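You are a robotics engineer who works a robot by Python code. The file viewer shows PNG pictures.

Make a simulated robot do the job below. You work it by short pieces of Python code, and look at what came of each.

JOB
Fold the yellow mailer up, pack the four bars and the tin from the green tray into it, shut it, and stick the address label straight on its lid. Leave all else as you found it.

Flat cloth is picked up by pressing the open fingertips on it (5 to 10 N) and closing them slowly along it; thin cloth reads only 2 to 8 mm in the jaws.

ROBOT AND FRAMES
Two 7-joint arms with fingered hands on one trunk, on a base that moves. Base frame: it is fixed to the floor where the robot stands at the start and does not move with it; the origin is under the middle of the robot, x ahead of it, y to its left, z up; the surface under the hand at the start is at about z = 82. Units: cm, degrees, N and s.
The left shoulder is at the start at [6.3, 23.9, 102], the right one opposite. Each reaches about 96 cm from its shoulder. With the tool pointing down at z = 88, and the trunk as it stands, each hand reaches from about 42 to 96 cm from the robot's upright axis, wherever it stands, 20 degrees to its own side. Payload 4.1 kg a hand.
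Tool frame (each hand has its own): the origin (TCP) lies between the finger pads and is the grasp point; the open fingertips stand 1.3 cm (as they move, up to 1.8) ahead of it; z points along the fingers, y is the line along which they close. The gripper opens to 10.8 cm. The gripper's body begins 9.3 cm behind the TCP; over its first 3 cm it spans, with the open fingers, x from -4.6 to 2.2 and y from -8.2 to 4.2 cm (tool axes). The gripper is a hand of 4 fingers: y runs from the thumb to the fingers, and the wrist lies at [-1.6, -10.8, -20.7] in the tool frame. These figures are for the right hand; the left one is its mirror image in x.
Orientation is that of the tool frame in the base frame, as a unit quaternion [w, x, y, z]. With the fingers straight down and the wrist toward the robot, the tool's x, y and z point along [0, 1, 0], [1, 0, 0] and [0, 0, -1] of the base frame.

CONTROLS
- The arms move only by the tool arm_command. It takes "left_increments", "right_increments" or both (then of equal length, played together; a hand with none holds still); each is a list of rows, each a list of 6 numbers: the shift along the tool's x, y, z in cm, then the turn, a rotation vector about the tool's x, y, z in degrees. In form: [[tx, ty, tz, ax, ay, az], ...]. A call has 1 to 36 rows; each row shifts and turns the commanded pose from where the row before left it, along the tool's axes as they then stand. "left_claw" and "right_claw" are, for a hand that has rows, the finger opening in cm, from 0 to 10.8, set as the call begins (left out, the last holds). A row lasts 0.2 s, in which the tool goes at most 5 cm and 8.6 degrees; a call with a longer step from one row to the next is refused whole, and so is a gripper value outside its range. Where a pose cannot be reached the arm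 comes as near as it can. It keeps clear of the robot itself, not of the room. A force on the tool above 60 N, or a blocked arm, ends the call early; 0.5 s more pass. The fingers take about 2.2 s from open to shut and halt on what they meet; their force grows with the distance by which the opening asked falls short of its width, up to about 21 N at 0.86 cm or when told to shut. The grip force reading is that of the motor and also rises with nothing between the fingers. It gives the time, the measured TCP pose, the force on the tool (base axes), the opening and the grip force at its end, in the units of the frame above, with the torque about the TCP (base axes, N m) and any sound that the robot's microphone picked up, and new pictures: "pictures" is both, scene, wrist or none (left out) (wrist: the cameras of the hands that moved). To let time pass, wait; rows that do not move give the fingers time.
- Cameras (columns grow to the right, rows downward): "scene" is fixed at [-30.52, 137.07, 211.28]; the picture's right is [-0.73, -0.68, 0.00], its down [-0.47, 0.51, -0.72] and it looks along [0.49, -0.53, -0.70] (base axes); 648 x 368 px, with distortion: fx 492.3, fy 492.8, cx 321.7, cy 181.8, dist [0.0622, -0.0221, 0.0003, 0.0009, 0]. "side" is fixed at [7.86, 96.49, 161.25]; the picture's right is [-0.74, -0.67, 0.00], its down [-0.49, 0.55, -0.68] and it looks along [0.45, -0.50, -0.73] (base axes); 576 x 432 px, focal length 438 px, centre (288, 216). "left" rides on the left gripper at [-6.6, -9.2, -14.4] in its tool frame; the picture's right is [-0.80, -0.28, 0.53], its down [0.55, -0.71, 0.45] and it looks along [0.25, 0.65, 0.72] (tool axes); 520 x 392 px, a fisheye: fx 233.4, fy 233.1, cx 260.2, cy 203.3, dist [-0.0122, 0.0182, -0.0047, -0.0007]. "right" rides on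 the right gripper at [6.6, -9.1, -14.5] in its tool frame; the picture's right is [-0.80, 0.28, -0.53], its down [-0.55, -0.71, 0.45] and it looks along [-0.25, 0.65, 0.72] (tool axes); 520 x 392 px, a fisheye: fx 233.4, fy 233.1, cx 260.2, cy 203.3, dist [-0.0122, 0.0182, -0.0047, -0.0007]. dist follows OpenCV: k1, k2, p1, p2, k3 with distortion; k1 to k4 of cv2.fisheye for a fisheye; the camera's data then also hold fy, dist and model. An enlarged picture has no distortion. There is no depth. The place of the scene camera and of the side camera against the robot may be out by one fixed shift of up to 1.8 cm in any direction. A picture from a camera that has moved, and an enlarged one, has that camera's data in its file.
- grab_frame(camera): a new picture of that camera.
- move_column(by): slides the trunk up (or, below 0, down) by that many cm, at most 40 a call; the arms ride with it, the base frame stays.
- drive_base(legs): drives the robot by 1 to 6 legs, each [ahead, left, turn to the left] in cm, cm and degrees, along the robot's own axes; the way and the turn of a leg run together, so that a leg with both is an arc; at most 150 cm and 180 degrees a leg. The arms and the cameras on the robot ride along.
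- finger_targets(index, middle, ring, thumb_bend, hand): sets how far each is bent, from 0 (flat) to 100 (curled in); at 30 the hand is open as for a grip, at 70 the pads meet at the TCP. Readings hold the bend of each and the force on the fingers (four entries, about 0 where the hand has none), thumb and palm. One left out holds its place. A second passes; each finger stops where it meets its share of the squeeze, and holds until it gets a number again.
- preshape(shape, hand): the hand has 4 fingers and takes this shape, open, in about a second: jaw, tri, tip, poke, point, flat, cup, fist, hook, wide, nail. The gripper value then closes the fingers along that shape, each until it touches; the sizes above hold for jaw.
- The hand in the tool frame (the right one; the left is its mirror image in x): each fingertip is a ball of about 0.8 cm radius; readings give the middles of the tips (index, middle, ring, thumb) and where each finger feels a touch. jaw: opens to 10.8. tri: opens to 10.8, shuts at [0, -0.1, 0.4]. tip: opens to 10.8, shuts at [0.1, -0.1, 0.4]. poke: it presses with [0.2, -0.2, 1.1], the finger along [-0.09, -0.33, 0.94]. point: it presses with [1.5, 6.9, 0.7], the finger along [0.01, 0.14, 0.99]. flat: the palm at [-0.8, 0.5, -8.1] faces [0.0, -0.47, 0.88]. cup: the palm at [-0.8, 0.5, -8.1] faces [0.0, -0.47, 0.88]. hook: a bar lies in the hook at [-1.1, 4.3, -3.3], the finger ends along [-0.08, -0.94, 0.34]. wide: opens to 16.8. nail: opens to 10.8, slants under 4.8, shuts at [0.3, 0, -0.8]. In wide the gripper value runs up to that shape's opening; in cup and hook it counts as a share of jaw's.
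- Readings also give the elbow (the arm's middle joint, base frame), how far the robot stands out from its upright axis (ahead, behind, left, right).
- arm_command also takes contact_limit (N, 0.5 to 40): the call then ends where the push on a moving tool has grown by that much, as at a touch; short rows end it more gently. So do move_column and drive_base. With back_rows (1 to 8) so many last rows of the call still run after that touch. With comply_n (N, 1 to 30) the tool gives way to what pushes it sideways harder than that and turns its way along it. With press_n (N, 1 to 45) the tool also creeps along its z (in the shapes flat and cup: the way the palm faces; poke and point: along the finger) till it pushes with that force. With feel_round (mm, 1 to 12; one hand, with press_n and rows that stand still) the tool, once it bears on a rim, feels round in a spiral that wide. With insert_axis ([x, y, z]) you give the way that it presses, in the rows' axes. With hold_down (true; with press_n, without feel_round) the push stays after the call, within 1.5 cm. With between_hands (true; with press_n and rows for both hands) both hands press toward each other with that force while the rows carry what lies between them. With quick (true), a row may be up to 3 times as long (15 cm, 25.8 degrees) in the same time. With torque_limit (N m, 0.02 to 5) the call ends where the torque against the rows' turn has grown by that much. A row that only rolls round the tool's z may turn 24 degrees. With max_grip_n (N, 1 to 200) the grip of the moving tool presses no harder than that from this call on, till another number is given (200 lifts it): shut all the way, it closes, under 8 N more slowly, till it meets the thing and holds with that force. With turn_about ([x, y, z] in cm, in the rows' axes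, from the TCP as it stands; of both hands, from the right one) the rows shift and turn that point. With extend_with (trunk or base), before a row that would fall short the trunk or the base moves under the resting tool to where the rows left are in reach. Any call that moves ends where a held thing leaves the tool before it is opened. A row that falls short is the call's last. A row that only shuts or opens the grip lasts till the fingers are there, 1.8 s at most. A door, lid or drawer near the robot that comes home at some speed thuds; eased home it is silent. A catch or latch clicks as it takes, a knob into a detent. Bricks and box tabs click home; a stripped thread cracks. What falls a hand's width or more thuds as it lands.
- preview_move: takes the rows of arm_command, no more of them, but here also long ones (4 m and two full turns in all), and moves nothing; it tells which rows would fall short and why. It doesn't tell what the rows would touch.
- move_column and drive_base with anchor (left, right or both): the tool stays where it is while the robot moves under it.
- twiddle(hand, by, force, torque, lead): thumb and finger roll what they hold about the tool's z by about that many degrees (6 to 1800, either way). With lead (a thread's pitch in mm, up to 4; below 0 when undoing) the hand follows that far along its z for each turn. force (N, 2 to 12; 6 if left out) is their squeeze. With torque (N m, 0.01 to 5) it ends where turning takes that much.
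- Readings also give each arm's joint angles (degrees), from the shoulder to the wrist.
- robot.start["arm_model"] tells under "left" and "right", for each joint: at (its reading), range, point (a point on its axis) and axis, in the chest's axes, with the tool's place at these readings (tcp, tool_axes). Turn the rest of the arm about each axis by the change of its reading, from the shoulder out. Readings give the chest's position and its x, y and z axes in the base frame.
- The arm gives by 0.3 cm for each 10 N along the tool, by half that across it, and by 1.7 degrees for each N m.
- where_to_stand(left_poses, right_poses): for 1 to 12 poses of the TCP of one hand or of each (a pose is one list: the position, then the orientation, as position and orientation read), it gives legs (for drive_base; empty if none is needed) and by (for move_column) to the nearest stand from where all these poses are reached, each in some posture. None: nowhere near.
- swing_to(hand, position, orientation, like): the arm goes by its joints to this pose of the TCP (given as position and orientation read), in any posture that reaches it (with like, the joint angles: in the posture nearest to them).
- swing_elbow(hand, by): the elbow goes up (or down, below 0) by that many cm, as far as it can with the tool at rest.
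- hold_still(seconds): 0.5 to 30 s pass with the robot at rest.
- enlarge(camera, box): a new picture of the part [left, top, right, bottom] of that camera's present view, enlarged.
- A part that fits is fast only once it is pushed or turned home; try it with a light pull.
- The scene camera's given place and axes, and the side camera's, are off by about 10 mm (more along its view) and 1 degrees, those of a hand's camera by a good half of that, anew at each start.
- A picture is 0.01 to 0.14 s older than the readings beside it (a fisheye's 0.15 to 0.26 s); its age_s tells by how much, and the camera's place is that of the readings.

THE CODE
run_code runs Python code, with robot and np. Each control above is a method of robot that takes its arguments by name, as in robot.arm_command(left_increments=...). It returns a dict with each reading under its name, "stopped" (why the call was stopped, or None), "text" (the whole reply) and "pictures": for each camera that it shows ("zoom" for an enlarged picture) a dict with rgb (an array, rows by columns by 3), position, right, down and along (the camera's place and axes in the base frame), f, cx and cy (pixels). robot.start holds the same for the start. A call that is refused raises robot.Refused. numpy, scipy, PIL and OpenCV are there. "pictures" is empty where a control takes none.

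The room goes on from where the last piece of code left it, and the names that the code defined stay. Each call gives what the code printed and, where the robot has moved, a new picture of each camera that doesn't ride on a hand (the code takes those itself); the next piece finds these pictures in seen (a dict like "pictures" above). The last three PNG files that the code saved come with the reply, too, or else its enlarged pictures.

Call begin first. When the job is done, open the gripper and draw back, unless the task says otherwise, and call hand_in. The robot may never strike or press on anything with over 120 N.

Request:
begin()

```text
The code runs in /workdir/runs/start0.
time_s: 0.0
left_position: [37.68, 57.58, 102.68]
left_orientation: [0.0, 0.707, 0.707, -0.002]
left_wrist_force: [1.6, 0.5, 0.0]
left_moment: [0.0, 0.04, -0.04]
left_opening: 10.73
left_gripper_force: 0.1
left_shape: jaw
left_bend: [30.0, 30.0, 30.0, 30.0]
left_finger forces: [0.0, 0.0, 0.0, 0.1, 0.0, 0.1]
left_fingertips: [[-0.96, 6.1, 0.46], [1.01, 6.2, 0.5], [2.82, 6.19, 0.01], [0.7, -6.06, 0.14]]
left_joint angles: [-20.0, 80.9, 65.5, 123.0, 94.5, -98.5, 21.6]
left_elbow: [2.42, 61.91, 99.02]
right_position: [56.27, 3.33, 111.47]
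right_orientation: [0.0, 0.707, 0.707, -0.001]
right_wrist_force: [0.7, -0.3, 0.0]
right_moment: [-0.01, 0.0, -0.01]
right_opening: 10.78
right_gripper_force: 0.1
right_shape: jaw
right_bend: [30.0, 30.0, 30.0, 30.0]
right_finger forces: [0.0, 0.1, 0.1, 0.0, 0.0, 0.1]
right_fingertips: [[0.89, 6.07, 0.38], [-1.06, 6.25, 0.43], [-2.8, 6.13, -0.01], [-0.74, -6.06, 0.19]]
right_joint angles: [107.7, 39.2, -56.8, 110.9, 81.6, -105.9, 91.9]
right_elbow: [43.32, -30.36, 120.2]
trunk travel left (down, up): [-52.5, 41.5]
robot x, y, heading: [-0.33, 0.13, 0.1]
stands out: [64.3, 28.9, 68.9, 37.0]
chest position: [0.24, 0.32, 101.76]
chest axes: [[1.0, 0.0, -0.0028], [0.0, 1.0, -0.0021], [0.0028, 0.0021, 1.0]]
at 0 s; pictures: scene, side
```

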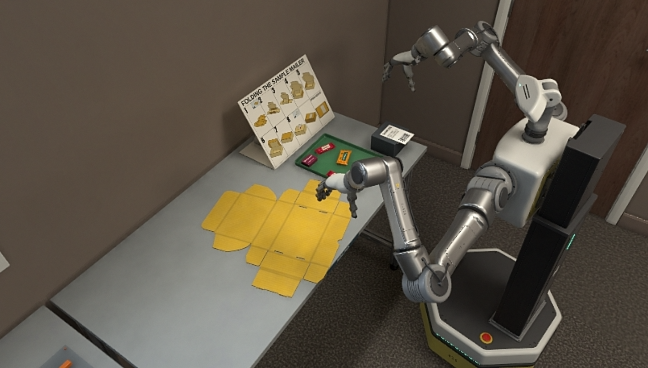

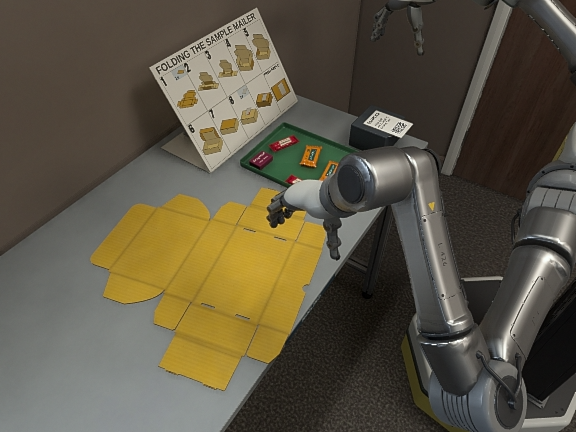

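```python
from PIL import Image
import cv2, json, time
def save(p,name,scale=1):
    im=Image.fromarray(np.asarray(p['rgb']).astype('uint8'))
    if scale!=1: im=im.resize((int(im.width*scale),int(im.height*scale)),Image.LANCZOS)
    im.save(name)
r=robot.enlarge(camera='side',box=[140,0,310,175])
print(r['text'])
p=r['pictures']['zoom']; print(p['rgb'].shape, {k:v for k,v in p.items() if k!='rgb'})
save(p,'a.png',1.5)
print(robot.start.keys())
print(robot.start['arm_model'])
```

```text
2.47 times; it has an f, cx and cy of its own
(432, 576, 3) {'position': array([  7.86,  96.49, 161.25]), 'right': array([-0.7433, -0.6689,  0.    ]), 'down': array([-0.4915,  0.5462, -0.6783]), 'along': array([ 0.4537, -0.5042, -0.7348]), 'f': 1080.9, 'cx': 443.5, 'cy': 533.2, 'age_s': 0.106}
dict_keys(['stopped', 'text', 'time_s', 'left_position', 'left_orientation', 'left_wrist_force', 'left_moment', 'left_opening', 'left_gripper_force', 'left_shape', 'left_bend', 'left_finger forces', 'left_fingertips', 'left_joint angles', 'left_elbow', 'right_position', 'right_orientation', 'right_wrist_force', 'right_moment', 'right_opening', 'right_gripper_force', 'right_shape', 'right_bend', 'right_finger forces', 'right_fingertips', 'right_joint angles', 'right_elbow', 'trunk travel left (down, up)', 'robot x, y, heading', 'stands out', 'chest position', 'chest axes', 'pictures', 'arm_model'])
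{'left': {'at': [-20.04, 80.89, 65.47, 122.97, 94.51, -98.51, 21.59], 'range': [[-66.0, 170.0], [-23.0, 147.0], [-147.0, 147.0], [2.0, 144.0], [-164.0, 164.0], [-115.0, 115.0], [-172.0, 172.0]], 'point': [[6.71, 16.35, 0.08], [5.97, 23.67, 0.22], [4.23, 34.92, -1.28], [2.28, 61.81, -2.53], [9.81, 60.87, 5.47], [26.14, 58.71, 22.05], [29.47, 58.73, 17.67]], 'axis': [[0.0008, -0.9547, -0.2976], [0.9404, 0.102, -0.3245], [0.1515, -0.9797, 0.1311], [0.7291, 0.0212, -0.6841], [-0.6424, 0.3661, -0.6733], [-0.2928, -0.9291, -0.2258], [-0.6054, -0.0027, 0.7959]], 'slides': [False, False, False, False, False, False, False], 'tcp': [37.05, 57.16, 1.4], 'tool_axes': [[-0.0001, 1.0, 0.0033], [1.0, 0.0, 0.0046], [0.0046, 0.0033, -1.0]]}, 'right': {'at': [107.67, 39.2, -56.84, 110.89, 81.56, -105.92, 91.91], 'range': [[-66.0, 170.0], [-23.0, 147.0], [-147.0, 147.0], [2.0, 144.0], [-164.0, 164.0], [-115.0, 115.0], [-172.0, 172.0]], 'point': [[6.72, -16.78, 0.01], [8.78, -23.31, 2.71], [18.91, -26.48, 7.09], [42.98, -30.96, 18.46], [43.7, -20.59, 22.13], [44.59, 1.18, 30.6], [47.92, 1.19, 26.23]], 'axis': [[-0.0008, -0.956, 0.2935], [0.3061, -0.2796, -0.91], [0.8823, -0.2757, 0.3815], [-0.4518, -0.2689, 0.8506], [-0.1914, 0.9605, 0.202], [0.7955, 0.0312, 0.6051], [0.6053, 0.0024, -0.796]], 'slides': [False, False, False, False, False, False, False], 'tcp': [55.51, 2.86, 9.96], 'tool_axes': [[0.0002, 1.0, 0.0032], [1.0, -0.0002, 0.0044], [0.0044, 0.0032, -1.0]]}}
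at 0 s; pictures: a.png
```

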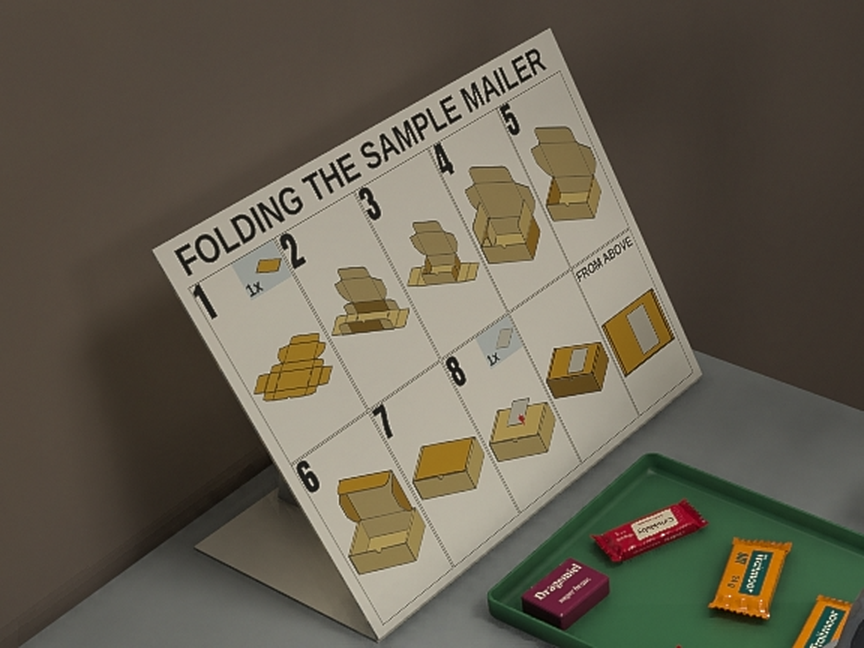

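```python
def zoom(cam,box,name=None,scale=1):
    r=robot.enlarge(camera=cam,box=box); p=r['pictures']['zoom']
    if name: save(p,name,scale)
    return p
zoom('side',[165,50,245,120],'a.png',1.7)
zoom('side',[205,20,285,90],'b.png',1.7)
zoom('side',[195,75,295,160],'c.png',1.7)
```

```text
at 0 s; pictures: a.png, b.png, c.png
```

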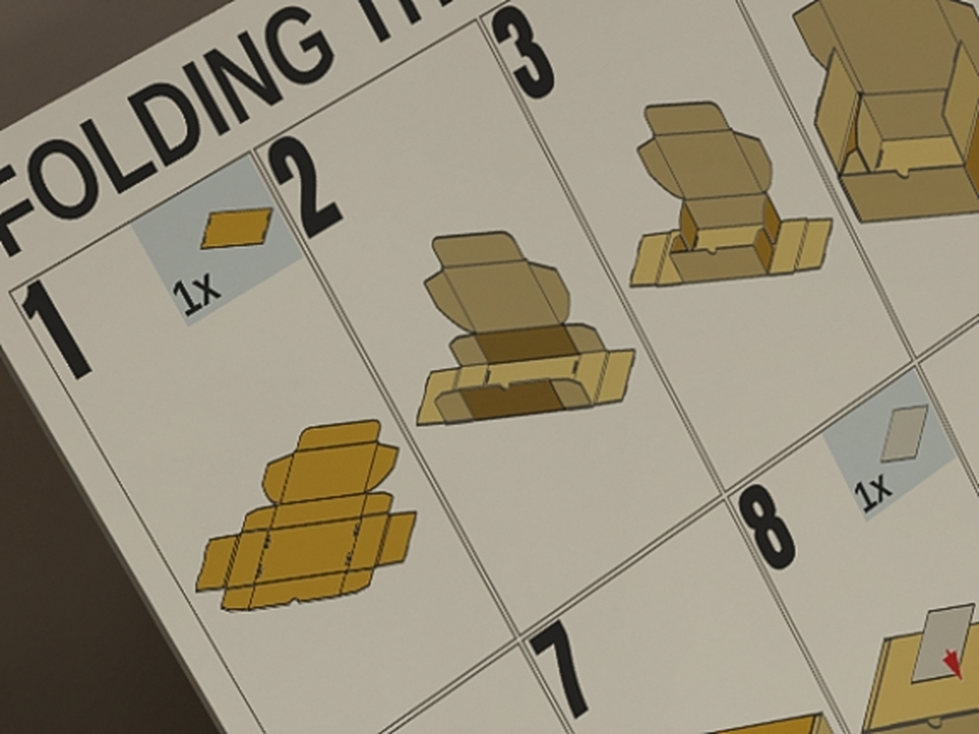

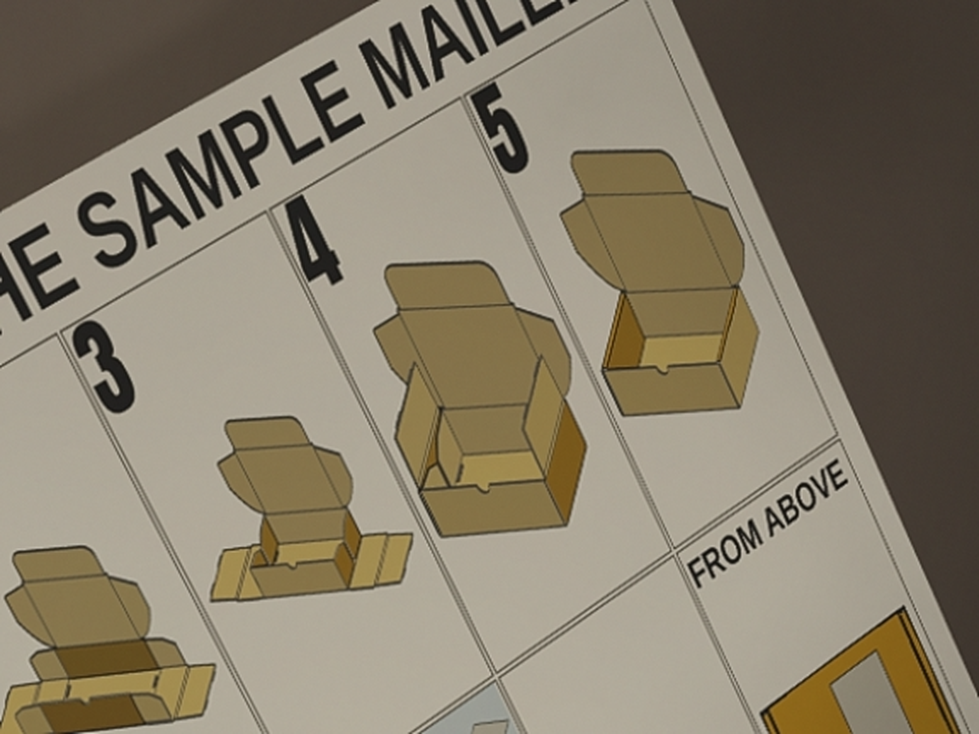

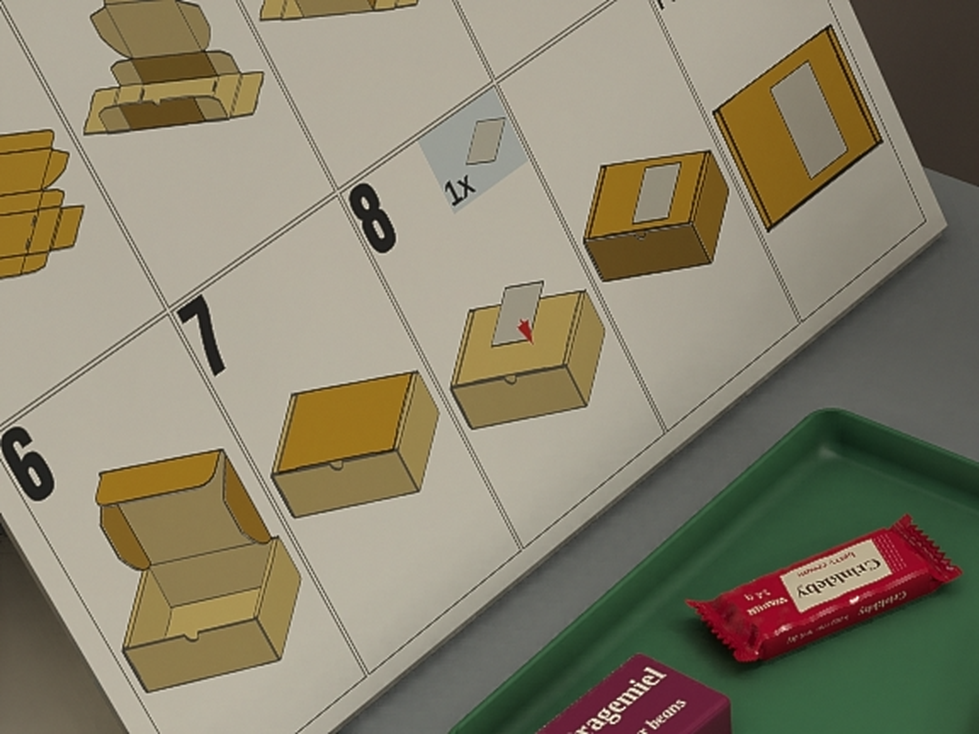

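```python
zoom('side',[80,175,340,400],'a.png',2)
zoom('side',[235,95,425,215],'b.png',1.7)
zoom('scene',[190,110,430,305],'c.png',2)
```

```text
at 0 s; pictures: a.png, b.png, c.png
```

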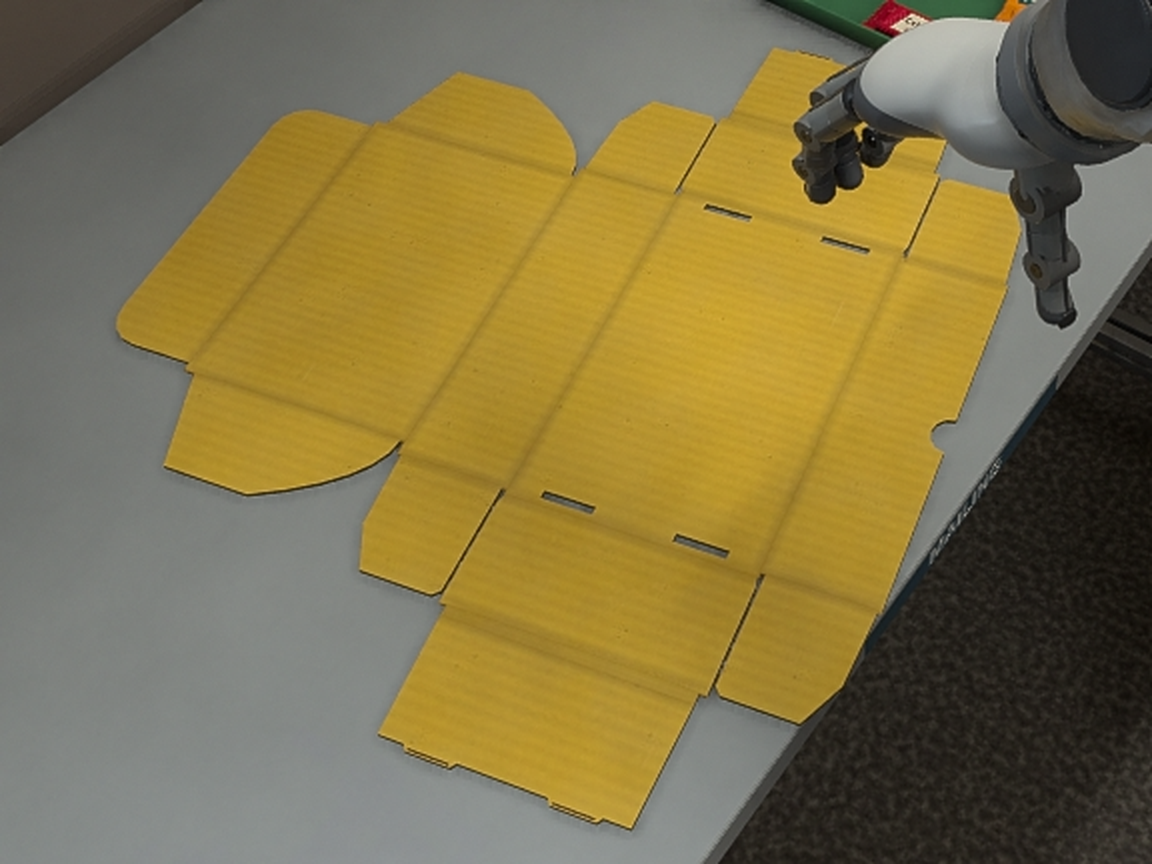

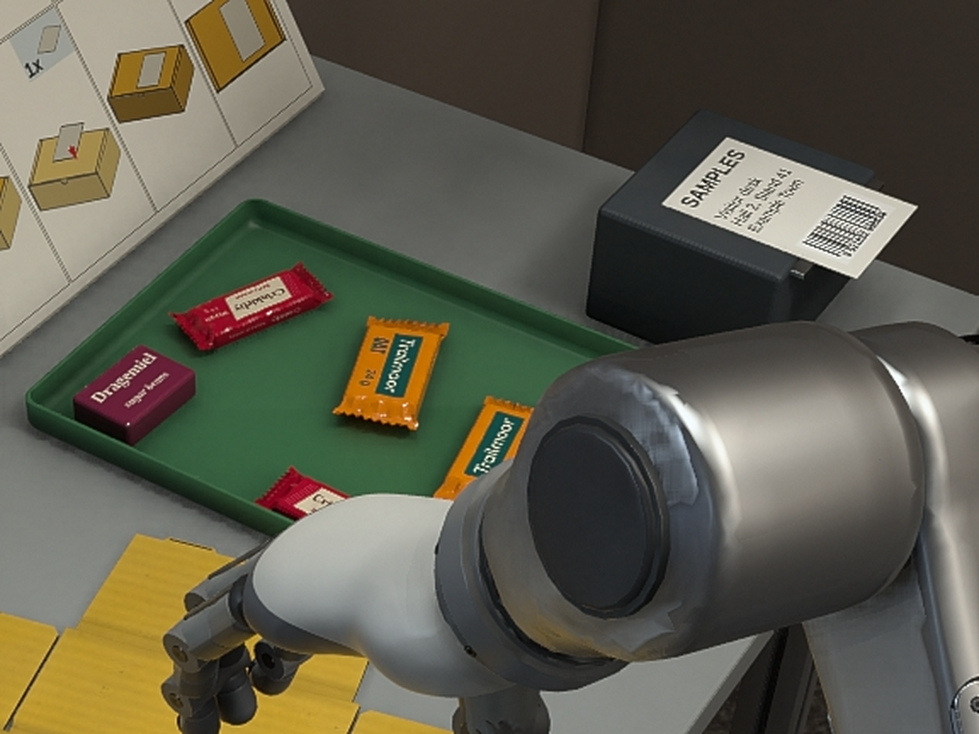

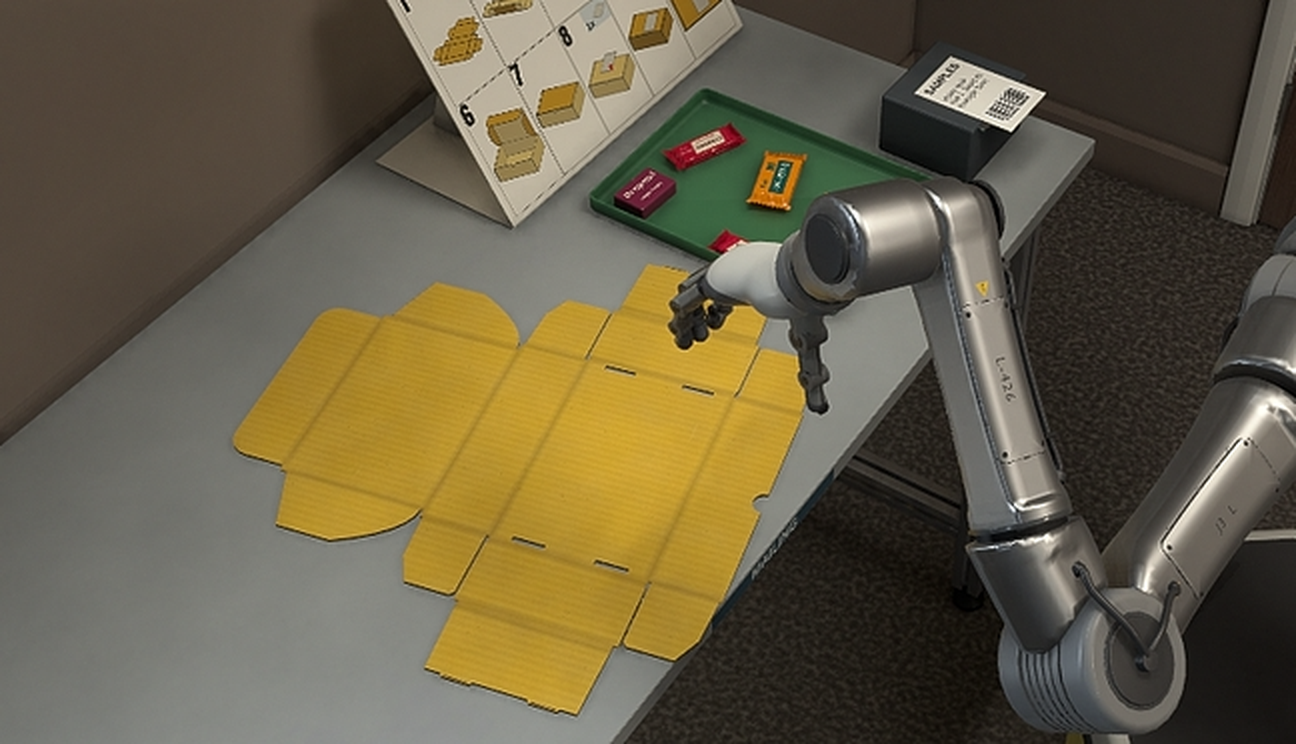

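```python
from scipy.spatial.transform import Rotation as Rot
for c in ['left','right']:
    r=robot.grab_frame(camera=c); p=r['pictures'][c]
    print({k:v for k,v in p.items() if k!='rgb'})
    save(p,c+'.png',2)
print({k:v for k,v in robot.start['pictures']['scene'].items() if k!='rgb'})
print({k:v for k,v in robot.start['pictures']['side'].items() if k!='rgb'})
print([m for m in dir(robot) if not m.startswith('_')])
```

```text
{'position': array([ 28.42,  50.93, 117.14]), 'right': array([-0.2824, -0.7981, -0.5322]), 'down': array([-0.7064,  0.5484, -0.4476]), 'along': array([ 0.6491,  0.2496, -0.7187]), 'f': 233.4, 'cx': 260.2, 'cy': 203.3, 'fy': 233.1, 'dist': array([-0.0122,  0.0182, -0.0047, -0.0007]), 'model': 'fisheye', 'age_s': 0.212}
{'position': array([ 46.93,   9.89, 125.9 ]), 'right': array([ 0.2834, -0.7965,  0.5341]), 'down': array([-0.7065, -0.5501, -0.4453]), 'along': array([ 0.6484, -0.2512, -0.7186]), 'f': 233.4, 'cx': 260.2, 'cy': 203.3, 'fy': 233.1, 'dist': array([-0.0122,  0.0182, -0.0047, -0.0007]), 'model': 'fisheye', 'age_s': 0.167}
{'position': array([-30.52, 137.07, 211.28]), 'right': array([-0.7342, -0.6789,  0.    ]), 'down': array([-0.4727,  0.5112, -0.7178]), 'along': array([ 0.4873, -0.527 , -0.6963]), 'f': 492.3, 'cx': 321.7, 'cy': 181.8, 'fy': 492.8, 'dist': array([ 0.0622, -0.0221,  0.0003,  0.0009,  0.    ]), 'model': 'radial', 'age_s': 0.104}
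{'position': array([  7.86,  96.49, 161.25]), 'right': array([-0.7433, -0.6689,  0.    ]), 'down': array([-0.4915,  0.5462, -0.6783]), 'along': array([ 0.4537, -0.5042, -0.7348]), 'f': 437.8, 'cx': 288.0, 'cy': 216.0, 'age_s': 0.106}
['Refused', 'start']
at 0 s; pictures: left.png, right.png
```

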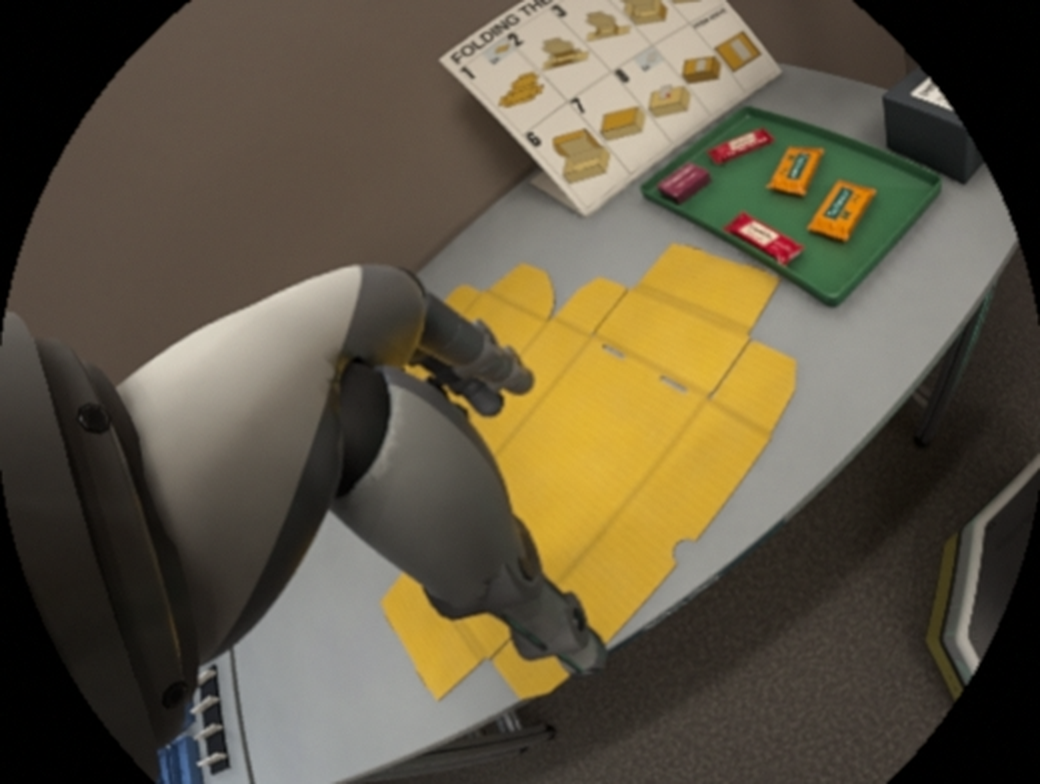

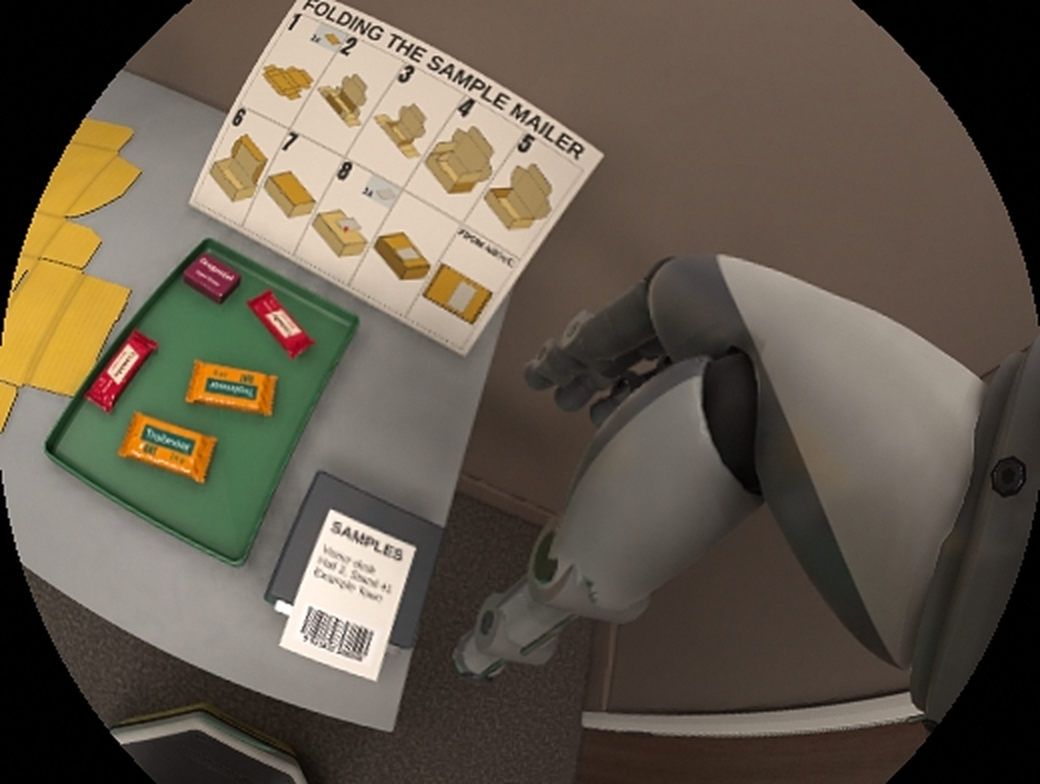

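```python
def proj(p,P):
    P=np.asarray(P,float); sh=P.shape[:-1]; P=P.reshape(-1,3)-p['position']
    X=P@p['right']; Y=P@p['down']; Z=P@p['along']
    f=p['f']; fy=p.get('fy',f); m=p.get('model')
    if m=='fisheye':
        r=np.hypot(X,Y); th=np.arctan2(r,Z); k=p['dist']
        td=th*(1+k[0]*th**2+k[1]*th**4+k[2]*th**6+k[3]*th**8)
        s=td/np.maximum(r,1e-9); x=X*s; y=Y*s
        bad=th>1.5
    else:
        bad=Z<1e-3
        Z=np.maximum(Z,1e-3); x=X/Z; y=Y/Z
        if m=='radial':
            k1,k2,p1,p2,k3=p['dist']; r2=x*x+y*y; bad=bad|(r2>1.2); d=1+k1*r2+k2*r2**2+k3*r2**3
            x,y=x*d+2*p1*x*y+p2*(r2+2*x*x), y*d+p1*(r2+2*y*y)+2*p2*x*y
    uv=np.stack([f*x+p['cx'],fy*y+p['cy']],-1); uv[bad]=-1e4
    return uv.reshape(sh+(2,))
def ray(p,u,v):
    f=p['f']; fy=p.get('fy',f); m=p.get('model')
    x=(u-p['cx'])/f; y=(v-p['cy'])/fy
    if m=='fisheye':
        td=np.hypot(x,y); th=td; k=p['dist']
        for _ in range(30): th=td/(1+k[0]*th**2+k[1]*th**4+k[2]*th**6+k[3]*th**8)
        d=np.array([np.sin(th)*x/max(td,1e-9),np.sin(th)*y/max(td,1e-9),np.cos(th)])
    else:
        if m=='radial':
            x,y=cv2.undistortPoints(np.array([[[x,y]]],float),np.eye(3),np.array(p['dist']))[0,0]
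        d=np.array([x,y,1.])
    d=d[0]*p['right']+d[1]*p['down']+d[2]*p['along']
    return d/np.linalg.norm(d)
def onz(p,u,v,z):
    d=ray(p,u,v); return p['position']+d*(z-p['position'][2])/d[2]
def tri(obs):
    A=np.zeros((3,3)); b=np.zeros(3)
    for p,u,v in obs:
        d=ray(p,u,v); M=np.eye(3)-np.outer(d,d); A+=M; b+=M@p['position']
    X=np.linalg.solve(A,b)
    return X,[np.round(proj(p,X)-[u,v],1) for p,u,v in obs]
from PIL import ImageDraw
def top(p,z,xr,yr,s=12,name=None,grid=5):
    # image: up = +x, left = +y
    xs=np.arange(xr[1],xr[0],-1/s); ys=np.arange(yr[1],yr[0],-1/s)
    Yg,Xg=np.meshgrid(ys,xs); uv=proj(p,np.stack([Xg,Yg,np.full_like(Xg,z)],-1)).astype('float32')
    im=cv2.remap(np.asarray(p['rgb']).astype('uint8'),uv[...,0],uv[...,1],cv2.INTER_CUBIC)
    raw=im.copy()
    I=Image.fromarray(im); D=ImageDraw.Draw(I)
    if grid:
        for x in np.arange(np.ceil(xr[0]/grid)*grid,xr[1],grid):
            D.text((2,(xr[1]-x)*s-5),'%g'%x,fill=(0,255,255))
            for y in np.arange(np.ceil(yr[0]/grid)*grid,yr[1],grid):
                u=(yr[1]-y)*s; v=(xr[1]-x)*s
                D.line([u-3,v,u+3,v],fill=(0,0,255)); D.line([u,v-3,u,v+3],fill=(0,0,255))
        for y in np.arange(np.ceil(yr[0]/grid)*grid,yr[1],grid):
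            D.text(((yr[1]-y)*s-5,2),'%g'%y,fill=(0,255,255))
    if name: I.save(name)
    return raw
def grab(c): return robot.grab_frame(camera=c)['pictures'][c]
ps=zoom('side',[60,100,440,410]); top(ps,82,(25,100),(-5,90),12,'a.png')
pl=grab('left'); top(pl,82,(25,100),(-5,90),12,'b.png')
pr=grab('right'); top(pr,82,(25,100),(-5,90),12,'c.png')
```

```text
at 0 s; pictures: a.png, b.png, c.png
```

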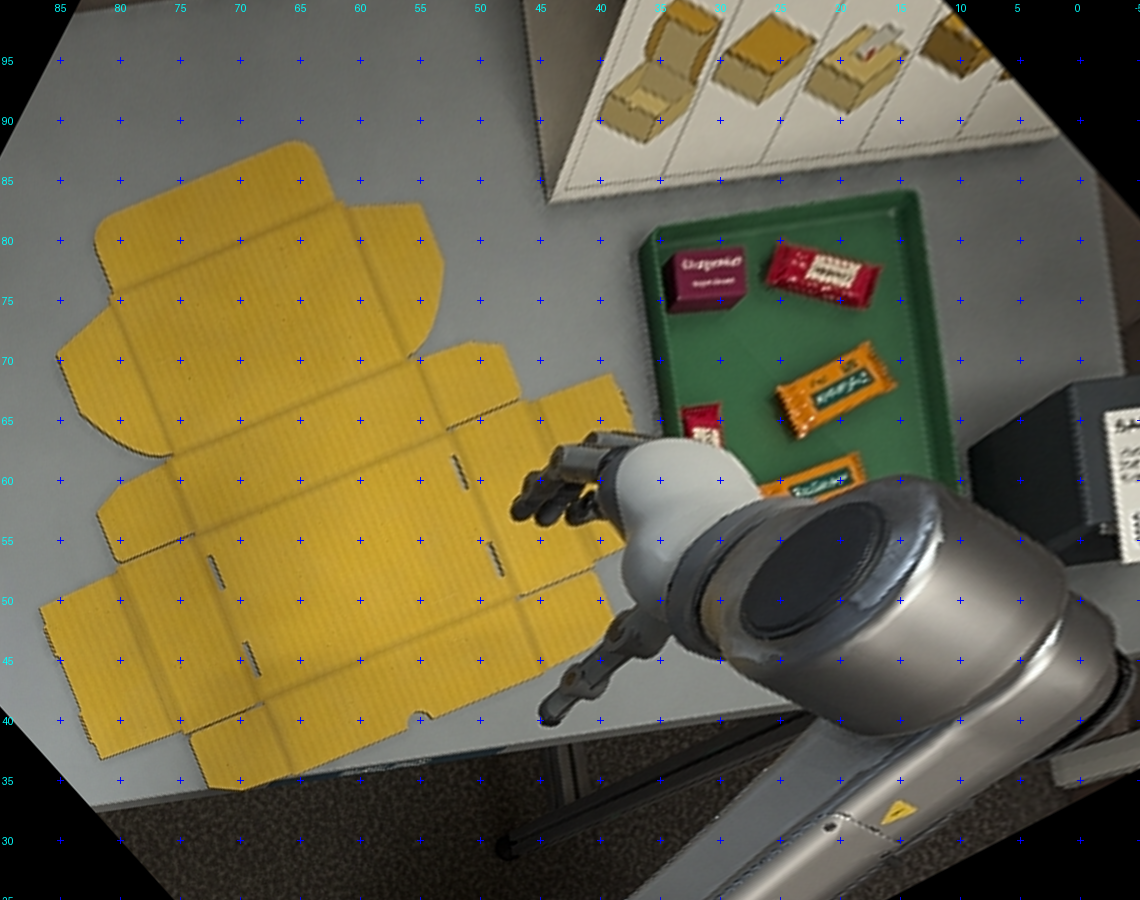

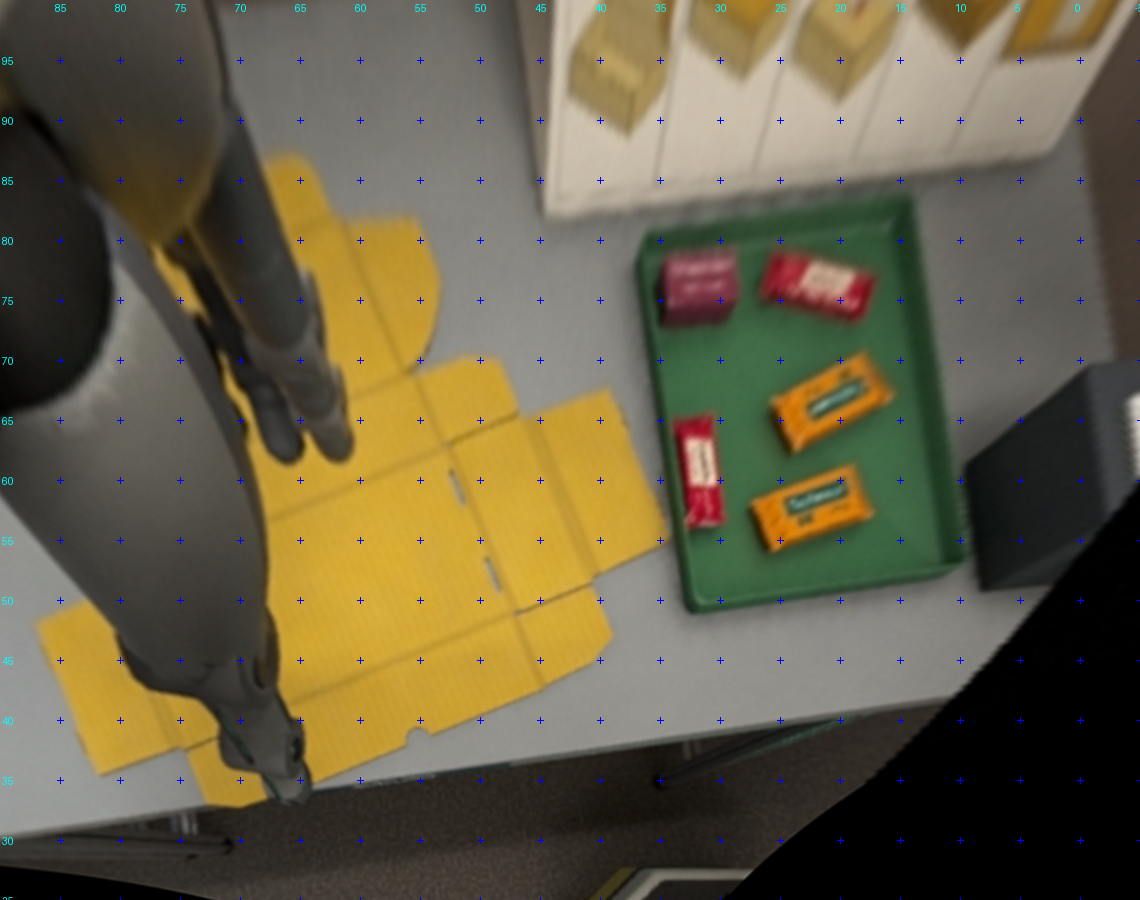

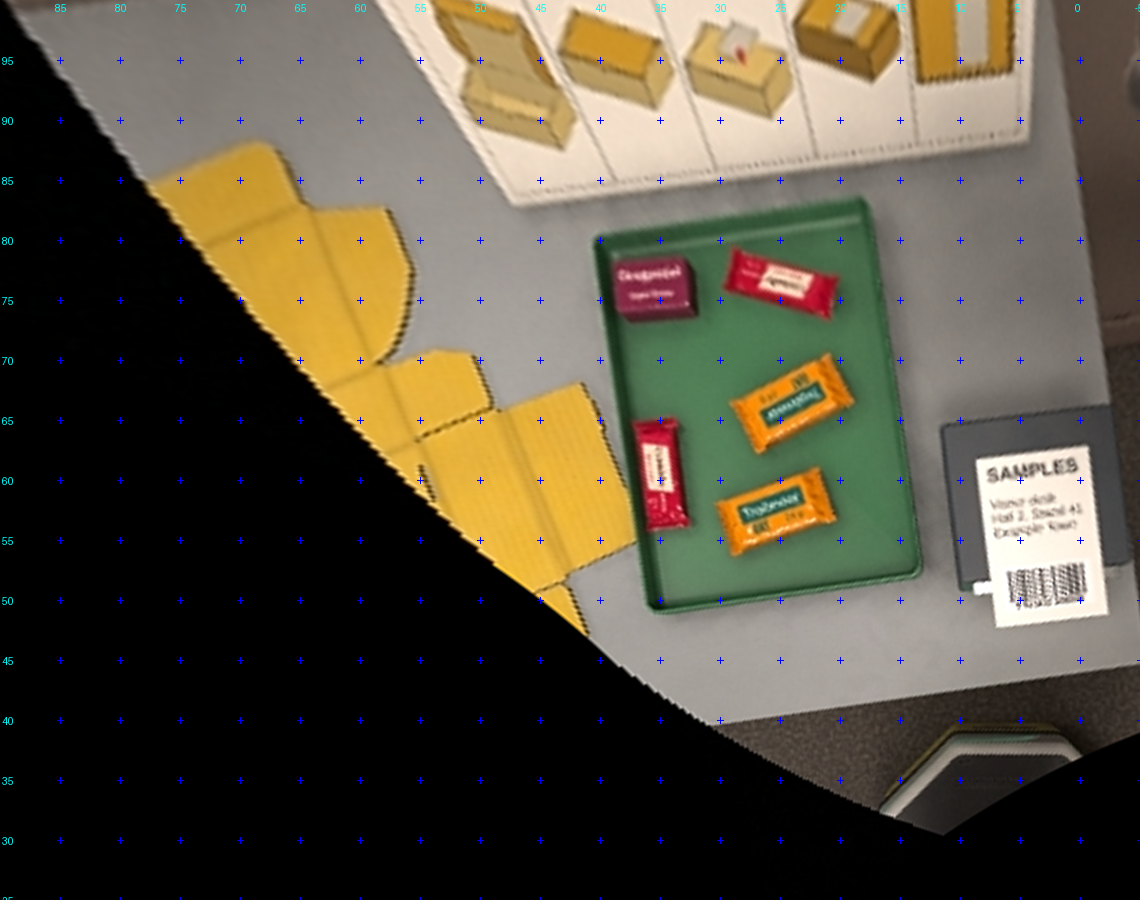

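```python
pc=grab('scene'); top(pc,82.5,(-40,125),(-20,170),6,'a.png',10)
zoom('side',[150,345,235,400],'b.png',2)
zoom('side',[255,180,345,265],'c.png',2)
```

```text
at 0 s; pictures: a.png, b.png, c.png
```

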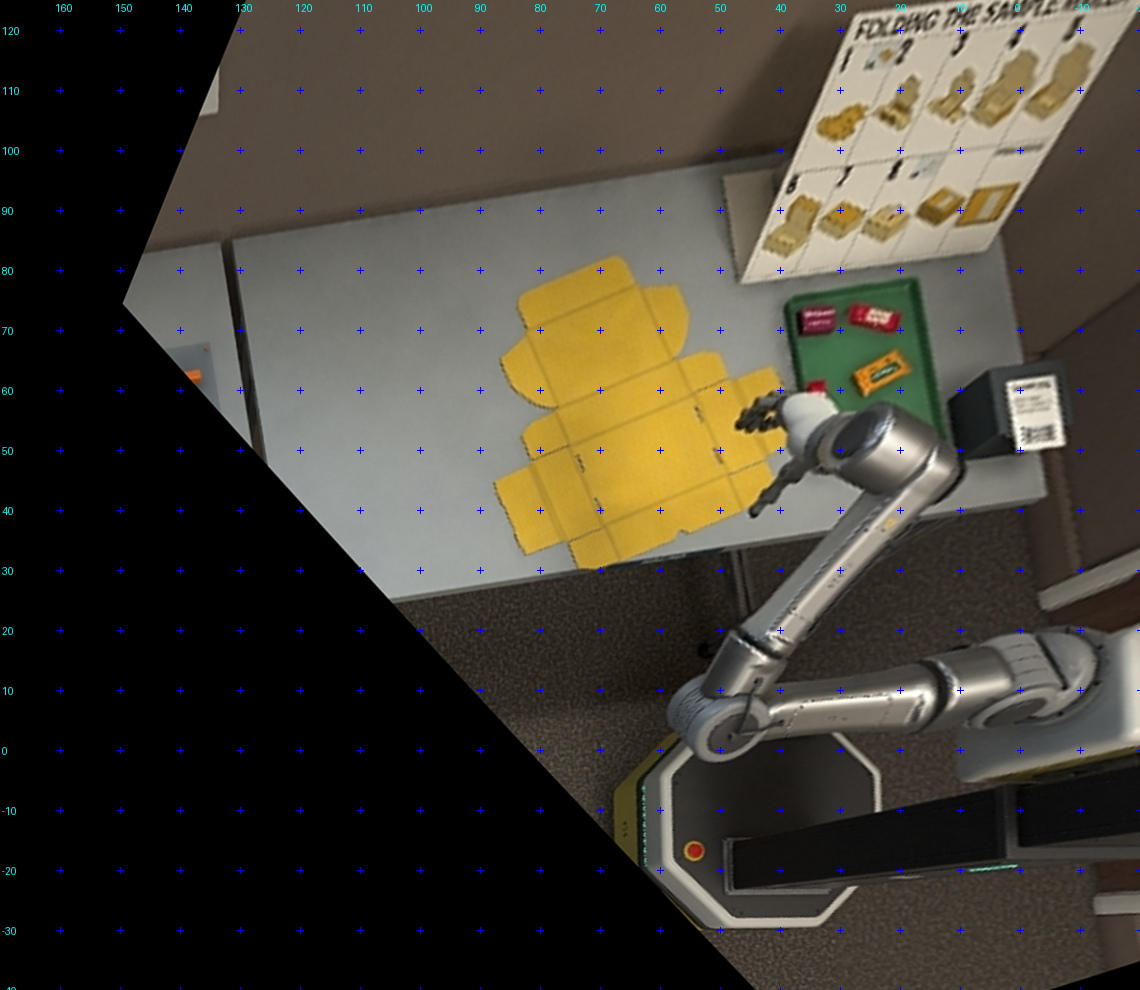

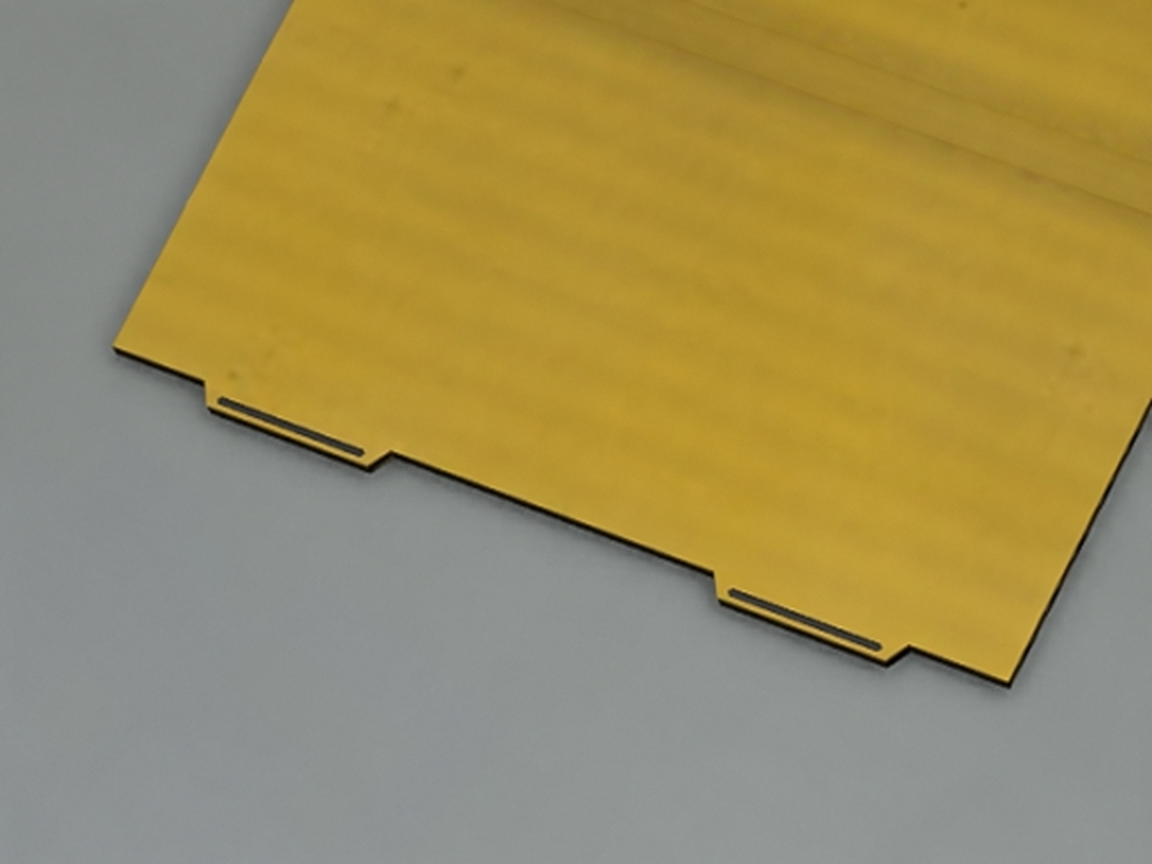

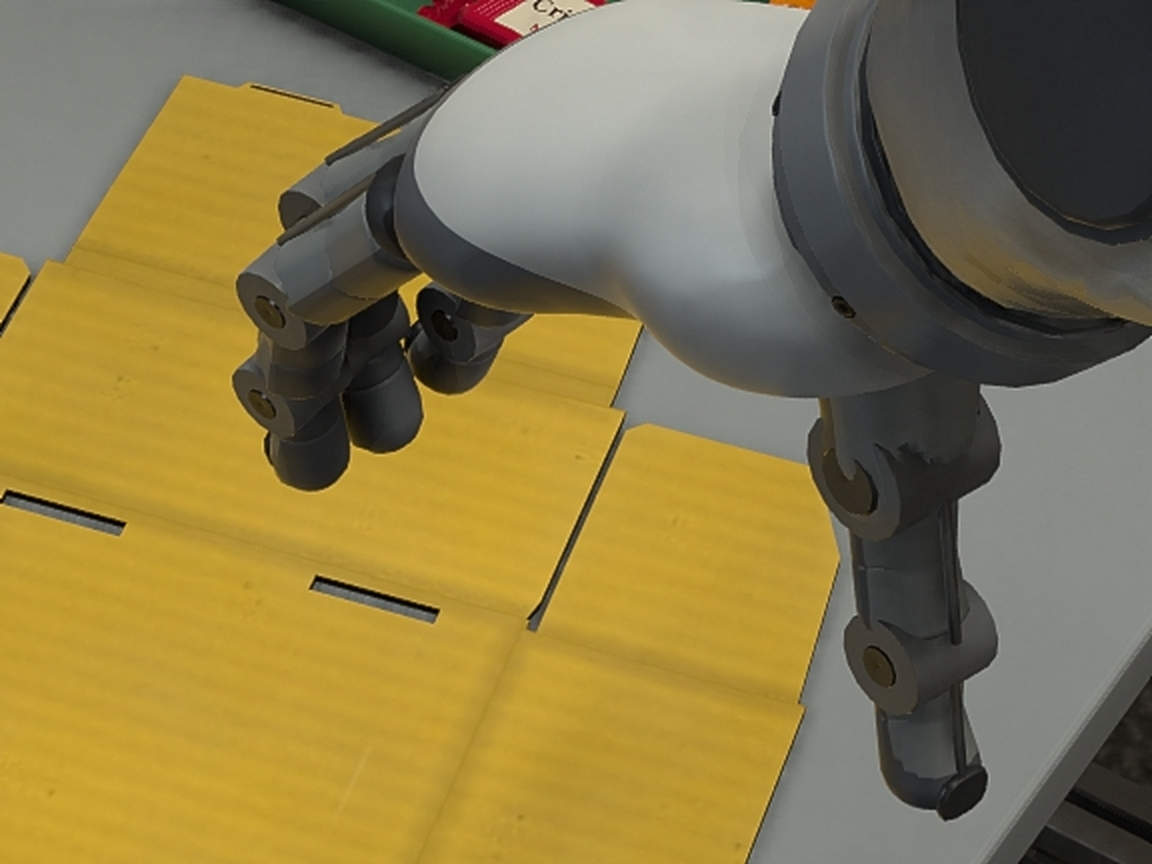

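```python
S=dict(robot.start)
AM=robot.start['arm_model']
def q2R(q): return Rot.from_quat([q[1],q[2],q[3],q[0]]).as_matrix()
def R2q(R):
    q=Rot.from_matrix(R).as_quat(); return [float(q[3]),float(q[0]),float(q[1]),float(q[2])]
def rv(ax,deg):
    ax=np.asarray(ax,float); return Rot.from_rotvec(ax/np.linalg.norm(ax)*np.radians(deg)).as_matrix()
def Rz(d): return rv([0,0,1],d)
def unit(v): v=np.asarray(v,float); return v/np.linalg.norm(v)
A=lambda *a: np.array(a,float)
RD=np.array([[0,1,0],[1,0,0],[0,0,-1.]]).T
def pose(h): return np.array(S[h+'_position'],float), q2R(S[h+'_orientation'])
def chest(): return np.array(S['chest position'],float), np.array(S['chest axes'],float).T
def fk(h,q,ch=None,full=False):
    m=AM[h]; R=np.eye(3); t=np.zeros(3); pts=[]; axs=[]
    for i in range(7):
        p=np.array(m['point'][i]); a=np.array(m['axis'][i])
        pts.append(R@p+t); axs.append(R@a)
        Ri=rv(a,q[i]-m['at'][i]); t=t+R@(p-Ri@p); R=R@Ri
    P=R@np.array(m['tcp'])+t; T=R@np.array(m['tool_axes']).T
    c,C=ch if ch is not None else chest()
    if full: return C@P+c, C@T, np.array(pts)@C.T+c, np.array(axs)@C.T
    return C@P+c, C@T
def ik(h,P,R,q0,ch=None,it=150,center=0.02):
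    rg=np.array(AM[h]['range']); q=np.array(q0,float); mid=rg.mean(1); hw=(rg[:,1]-rg[:,0])/2
    for k in range(it):
        p,T,pts,axs=fk(h,q,ch,True)
        e=np.r_[P-p, 20*Rot.from_matrix(R@T.T).as_rotvec()]
        J=np.vstack([np.cross(axs,p-pts).T,20*axs.T])
        Jp=J.T@np.linalg.inv(J@J.T+4*np.eye(6))
        dq=Jp@e
        if k<it-25:
            g=-((q-mid)/hw)**5*center*4
            dq+=(np.eye(7)-np.linalg.pinv(J)@J)@g
        dq=np.degrees(dq); mx=np.abs(dq).max()
        if mx>12: dq*=12/mx
        q=np.clip(q+dq,rg[:,0]+1,rg[:,1]-1)
        if mx<0.02: break
    p,T=fk(h,q,ch)
    return q,np.linalg.norm(P-p),np.degrees(Rot.from_matrix(R@T.T).magnitude()),np.minimum(q-rg[:,0],rg[:,1]-q).min()
for h in ['left','right']:
    p,T,pts,axs=fk(h,S[h+'_joint angles'],None,True); print(p,pose(h)[0]); print(np.round(pts,1))
    # link lengths
print(robot.start['text'])
```

```text
[ 37.30321499  57.46436052 102.98120676] [ 37.68  57.58 102.68]
[[  7.   16.7 101.8]
 [  6.2  24.  101.9]
 [  4.5  35.2 100.4]
 [  2.5  62.1  99.1]
 [ 10.1  61.2 107.1]
 [ 26.4  59.  123.6]
 [ 29.7  59.1 119.3]]
[ 55.74470616   3.22506287 111.5951735 ] [ 56.27   3.33 111.47]
[[  7.  -16.5 101.8]
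 [  9.  -23.  104.5]
 [ 19.2 -26.1 108.9]
 [ 43.3 -30.6 120.2]
 [ 44.  -20.2 123.8]
 [ 44.9   1.6 132.3]
 [ 48.2   1.6 127.9]]
time_s: 0.0
left_position: [37.68, 57.58, 102.68]
left_orientation: [0.0, 0.707, 0.707, -0.002]
left_wrist_force: [1.6, 0.5, 0.0]
left_moment: [0.0, 0.04, -0.04]
left_opening: 10.73
left_gripper_force: 0.1
left_shape: jaw
left_bend: [30.0, 30.0, 30.0, 30.0]
left_finger forces: [0.0, 0.0, 0.0, 0.1, 0.0, 0.1]
left_fingertips: [[-0.96, 6.1, 0.46], [1.01, 6.2, 0.5], [2.82, 6.19, 0.01], [0.7, -6.06, 0.14]]
left_joint angles: [-20.0, 80.9, 65.5, 123.0, 94.5, -98.5, 21.6]
left_elbow: [2.42, 61.91, 99.02]
right_position: [56.27, 3.33, 111.47]
right_orientation: [0.0, 0.707, 0.707, -0.001]
right_wrist_force: [0.7, -0.3, 0.0]
right_moment: [-0.01, 0.0, -0.01]
right_opening: 10.78
right_gripper_force: 0.1
right_shape: jaw
right_bend: [30.0, 30.0, 30.0, 30.0]
right_finger forces: [0.0, 0.1, 0.1, 0.0, 0.0, 0.1]
right_fingertips: [[0.89, 6.07, 0.38], [-1.06, 6.25, 0.43], [-2.8, 6.13, -0.01], [-0.74, -6.06, 0.19]]
right_joint angles: [107.7, 39.2, -56.8, 110.9, 81.6, -105.9, 91.9]
right_elbow: [43.32, -30.36, 120.2]
trunk travel left (down, up): [-52.5, 41.5]
robot x, y, heading: [-0.33, 0.13, 0.1]
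stands out: [64.3, 28.9, 68.9, 37.0]
chest position: [0.24, 0.32, 101.76]
chest axes: [[1.0, 0.0, -0.0028], [0.0, 1.0, -0.0021], [0.0028, 0.0021, 1.0]]
at 0 s; pictures: none, as the robot has not moved
```

```python
LOG=[]
def upd(r):
    global S
    for k,v in r.items():
        if k not in('pictures',): S[k]=v
    LOG.append({k:v for k,v in r.items() if k!='pictures'})
    if r.get('stopped'): print('STOPPED:',r['stopped'])
    return r
r=upd(robot.move_column(by=22)); 
r=upd(robot.drive_base(legs=[[-11.7,63.5,0],[0,0,8]])); print(r['text'])
```

```text
time_s: 8.3
left_position: [17.47, 126.17, 124.7]
left_orientation: [0.001, 0.655, 0.756, -0.001]
left_wrist_force: [0.4, 0.7, -0.3]
left_moment: [-0.02, 0.0, -0.02]
left_opening: 10.79
left_gripper_force: 0.1
left_shape: jaw
left_bend: [30.0, 30.0, 30.0, 30.0]
left_finger forces: [0.0, 0.0, 0.0, 0.0, 0.1, 0.1]
left_fingertips: [[-0.96, 6.1, 0.46], [1.01, 6.2, 0.5], [2.82, 6.19, 0.01], [0.7, -6.06, 0.14]]
left_joint angles: [-19.9, 80.8, 65.5, 123.0, 94.6, -98.7, 21.6]
left_elbow: [-17.96, 125.4, 121.09]
right_position: [43.33, 75.02, 133.5]
right_orientation: [0.001, 0.656, 0.755, -0.002]
right_wrist_force: [-0.3, 0.6, 0.2]
right_moment: [0.0, 0.04, 0.01]
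right_opening: 10.78
right_gripper_force: 0.1
right_shape: jaw
right_bend: [30.0, 30.0, 30.0, 30.0]
right_finger forces: [0.1, 0.1, 0.1, 0.0, 0.0, 0.0]
right_fingertips: [[0.89, 6.07, 0.38], [-1.06, 6.25, 0.43], [-2.8, 6.13, -0.01], [-0.74, -6.06, 0.19]]
right_joint angles: [107.8, 39.2, -56.9, 110.9, 81.7, -105.9, 92.0]
right_elbow: [35.71, 39.24, 142.14]
trunk travel left (down, up): [-74.5, 19.5]
robot x, y, heading: [-11.4, 63.83, 7.6]
stands out: [64.3, 28.9, 69.0, 36.7]
chest position: [-11.44, 64.06, 123.78]
chest axes: [[0.9899, 0.1416, -0.0024], [-0.1416, 0.9899, -0.0032], [0.0019, 0.0035, 1.0]]
at 8 s; pictures: scene, side
```

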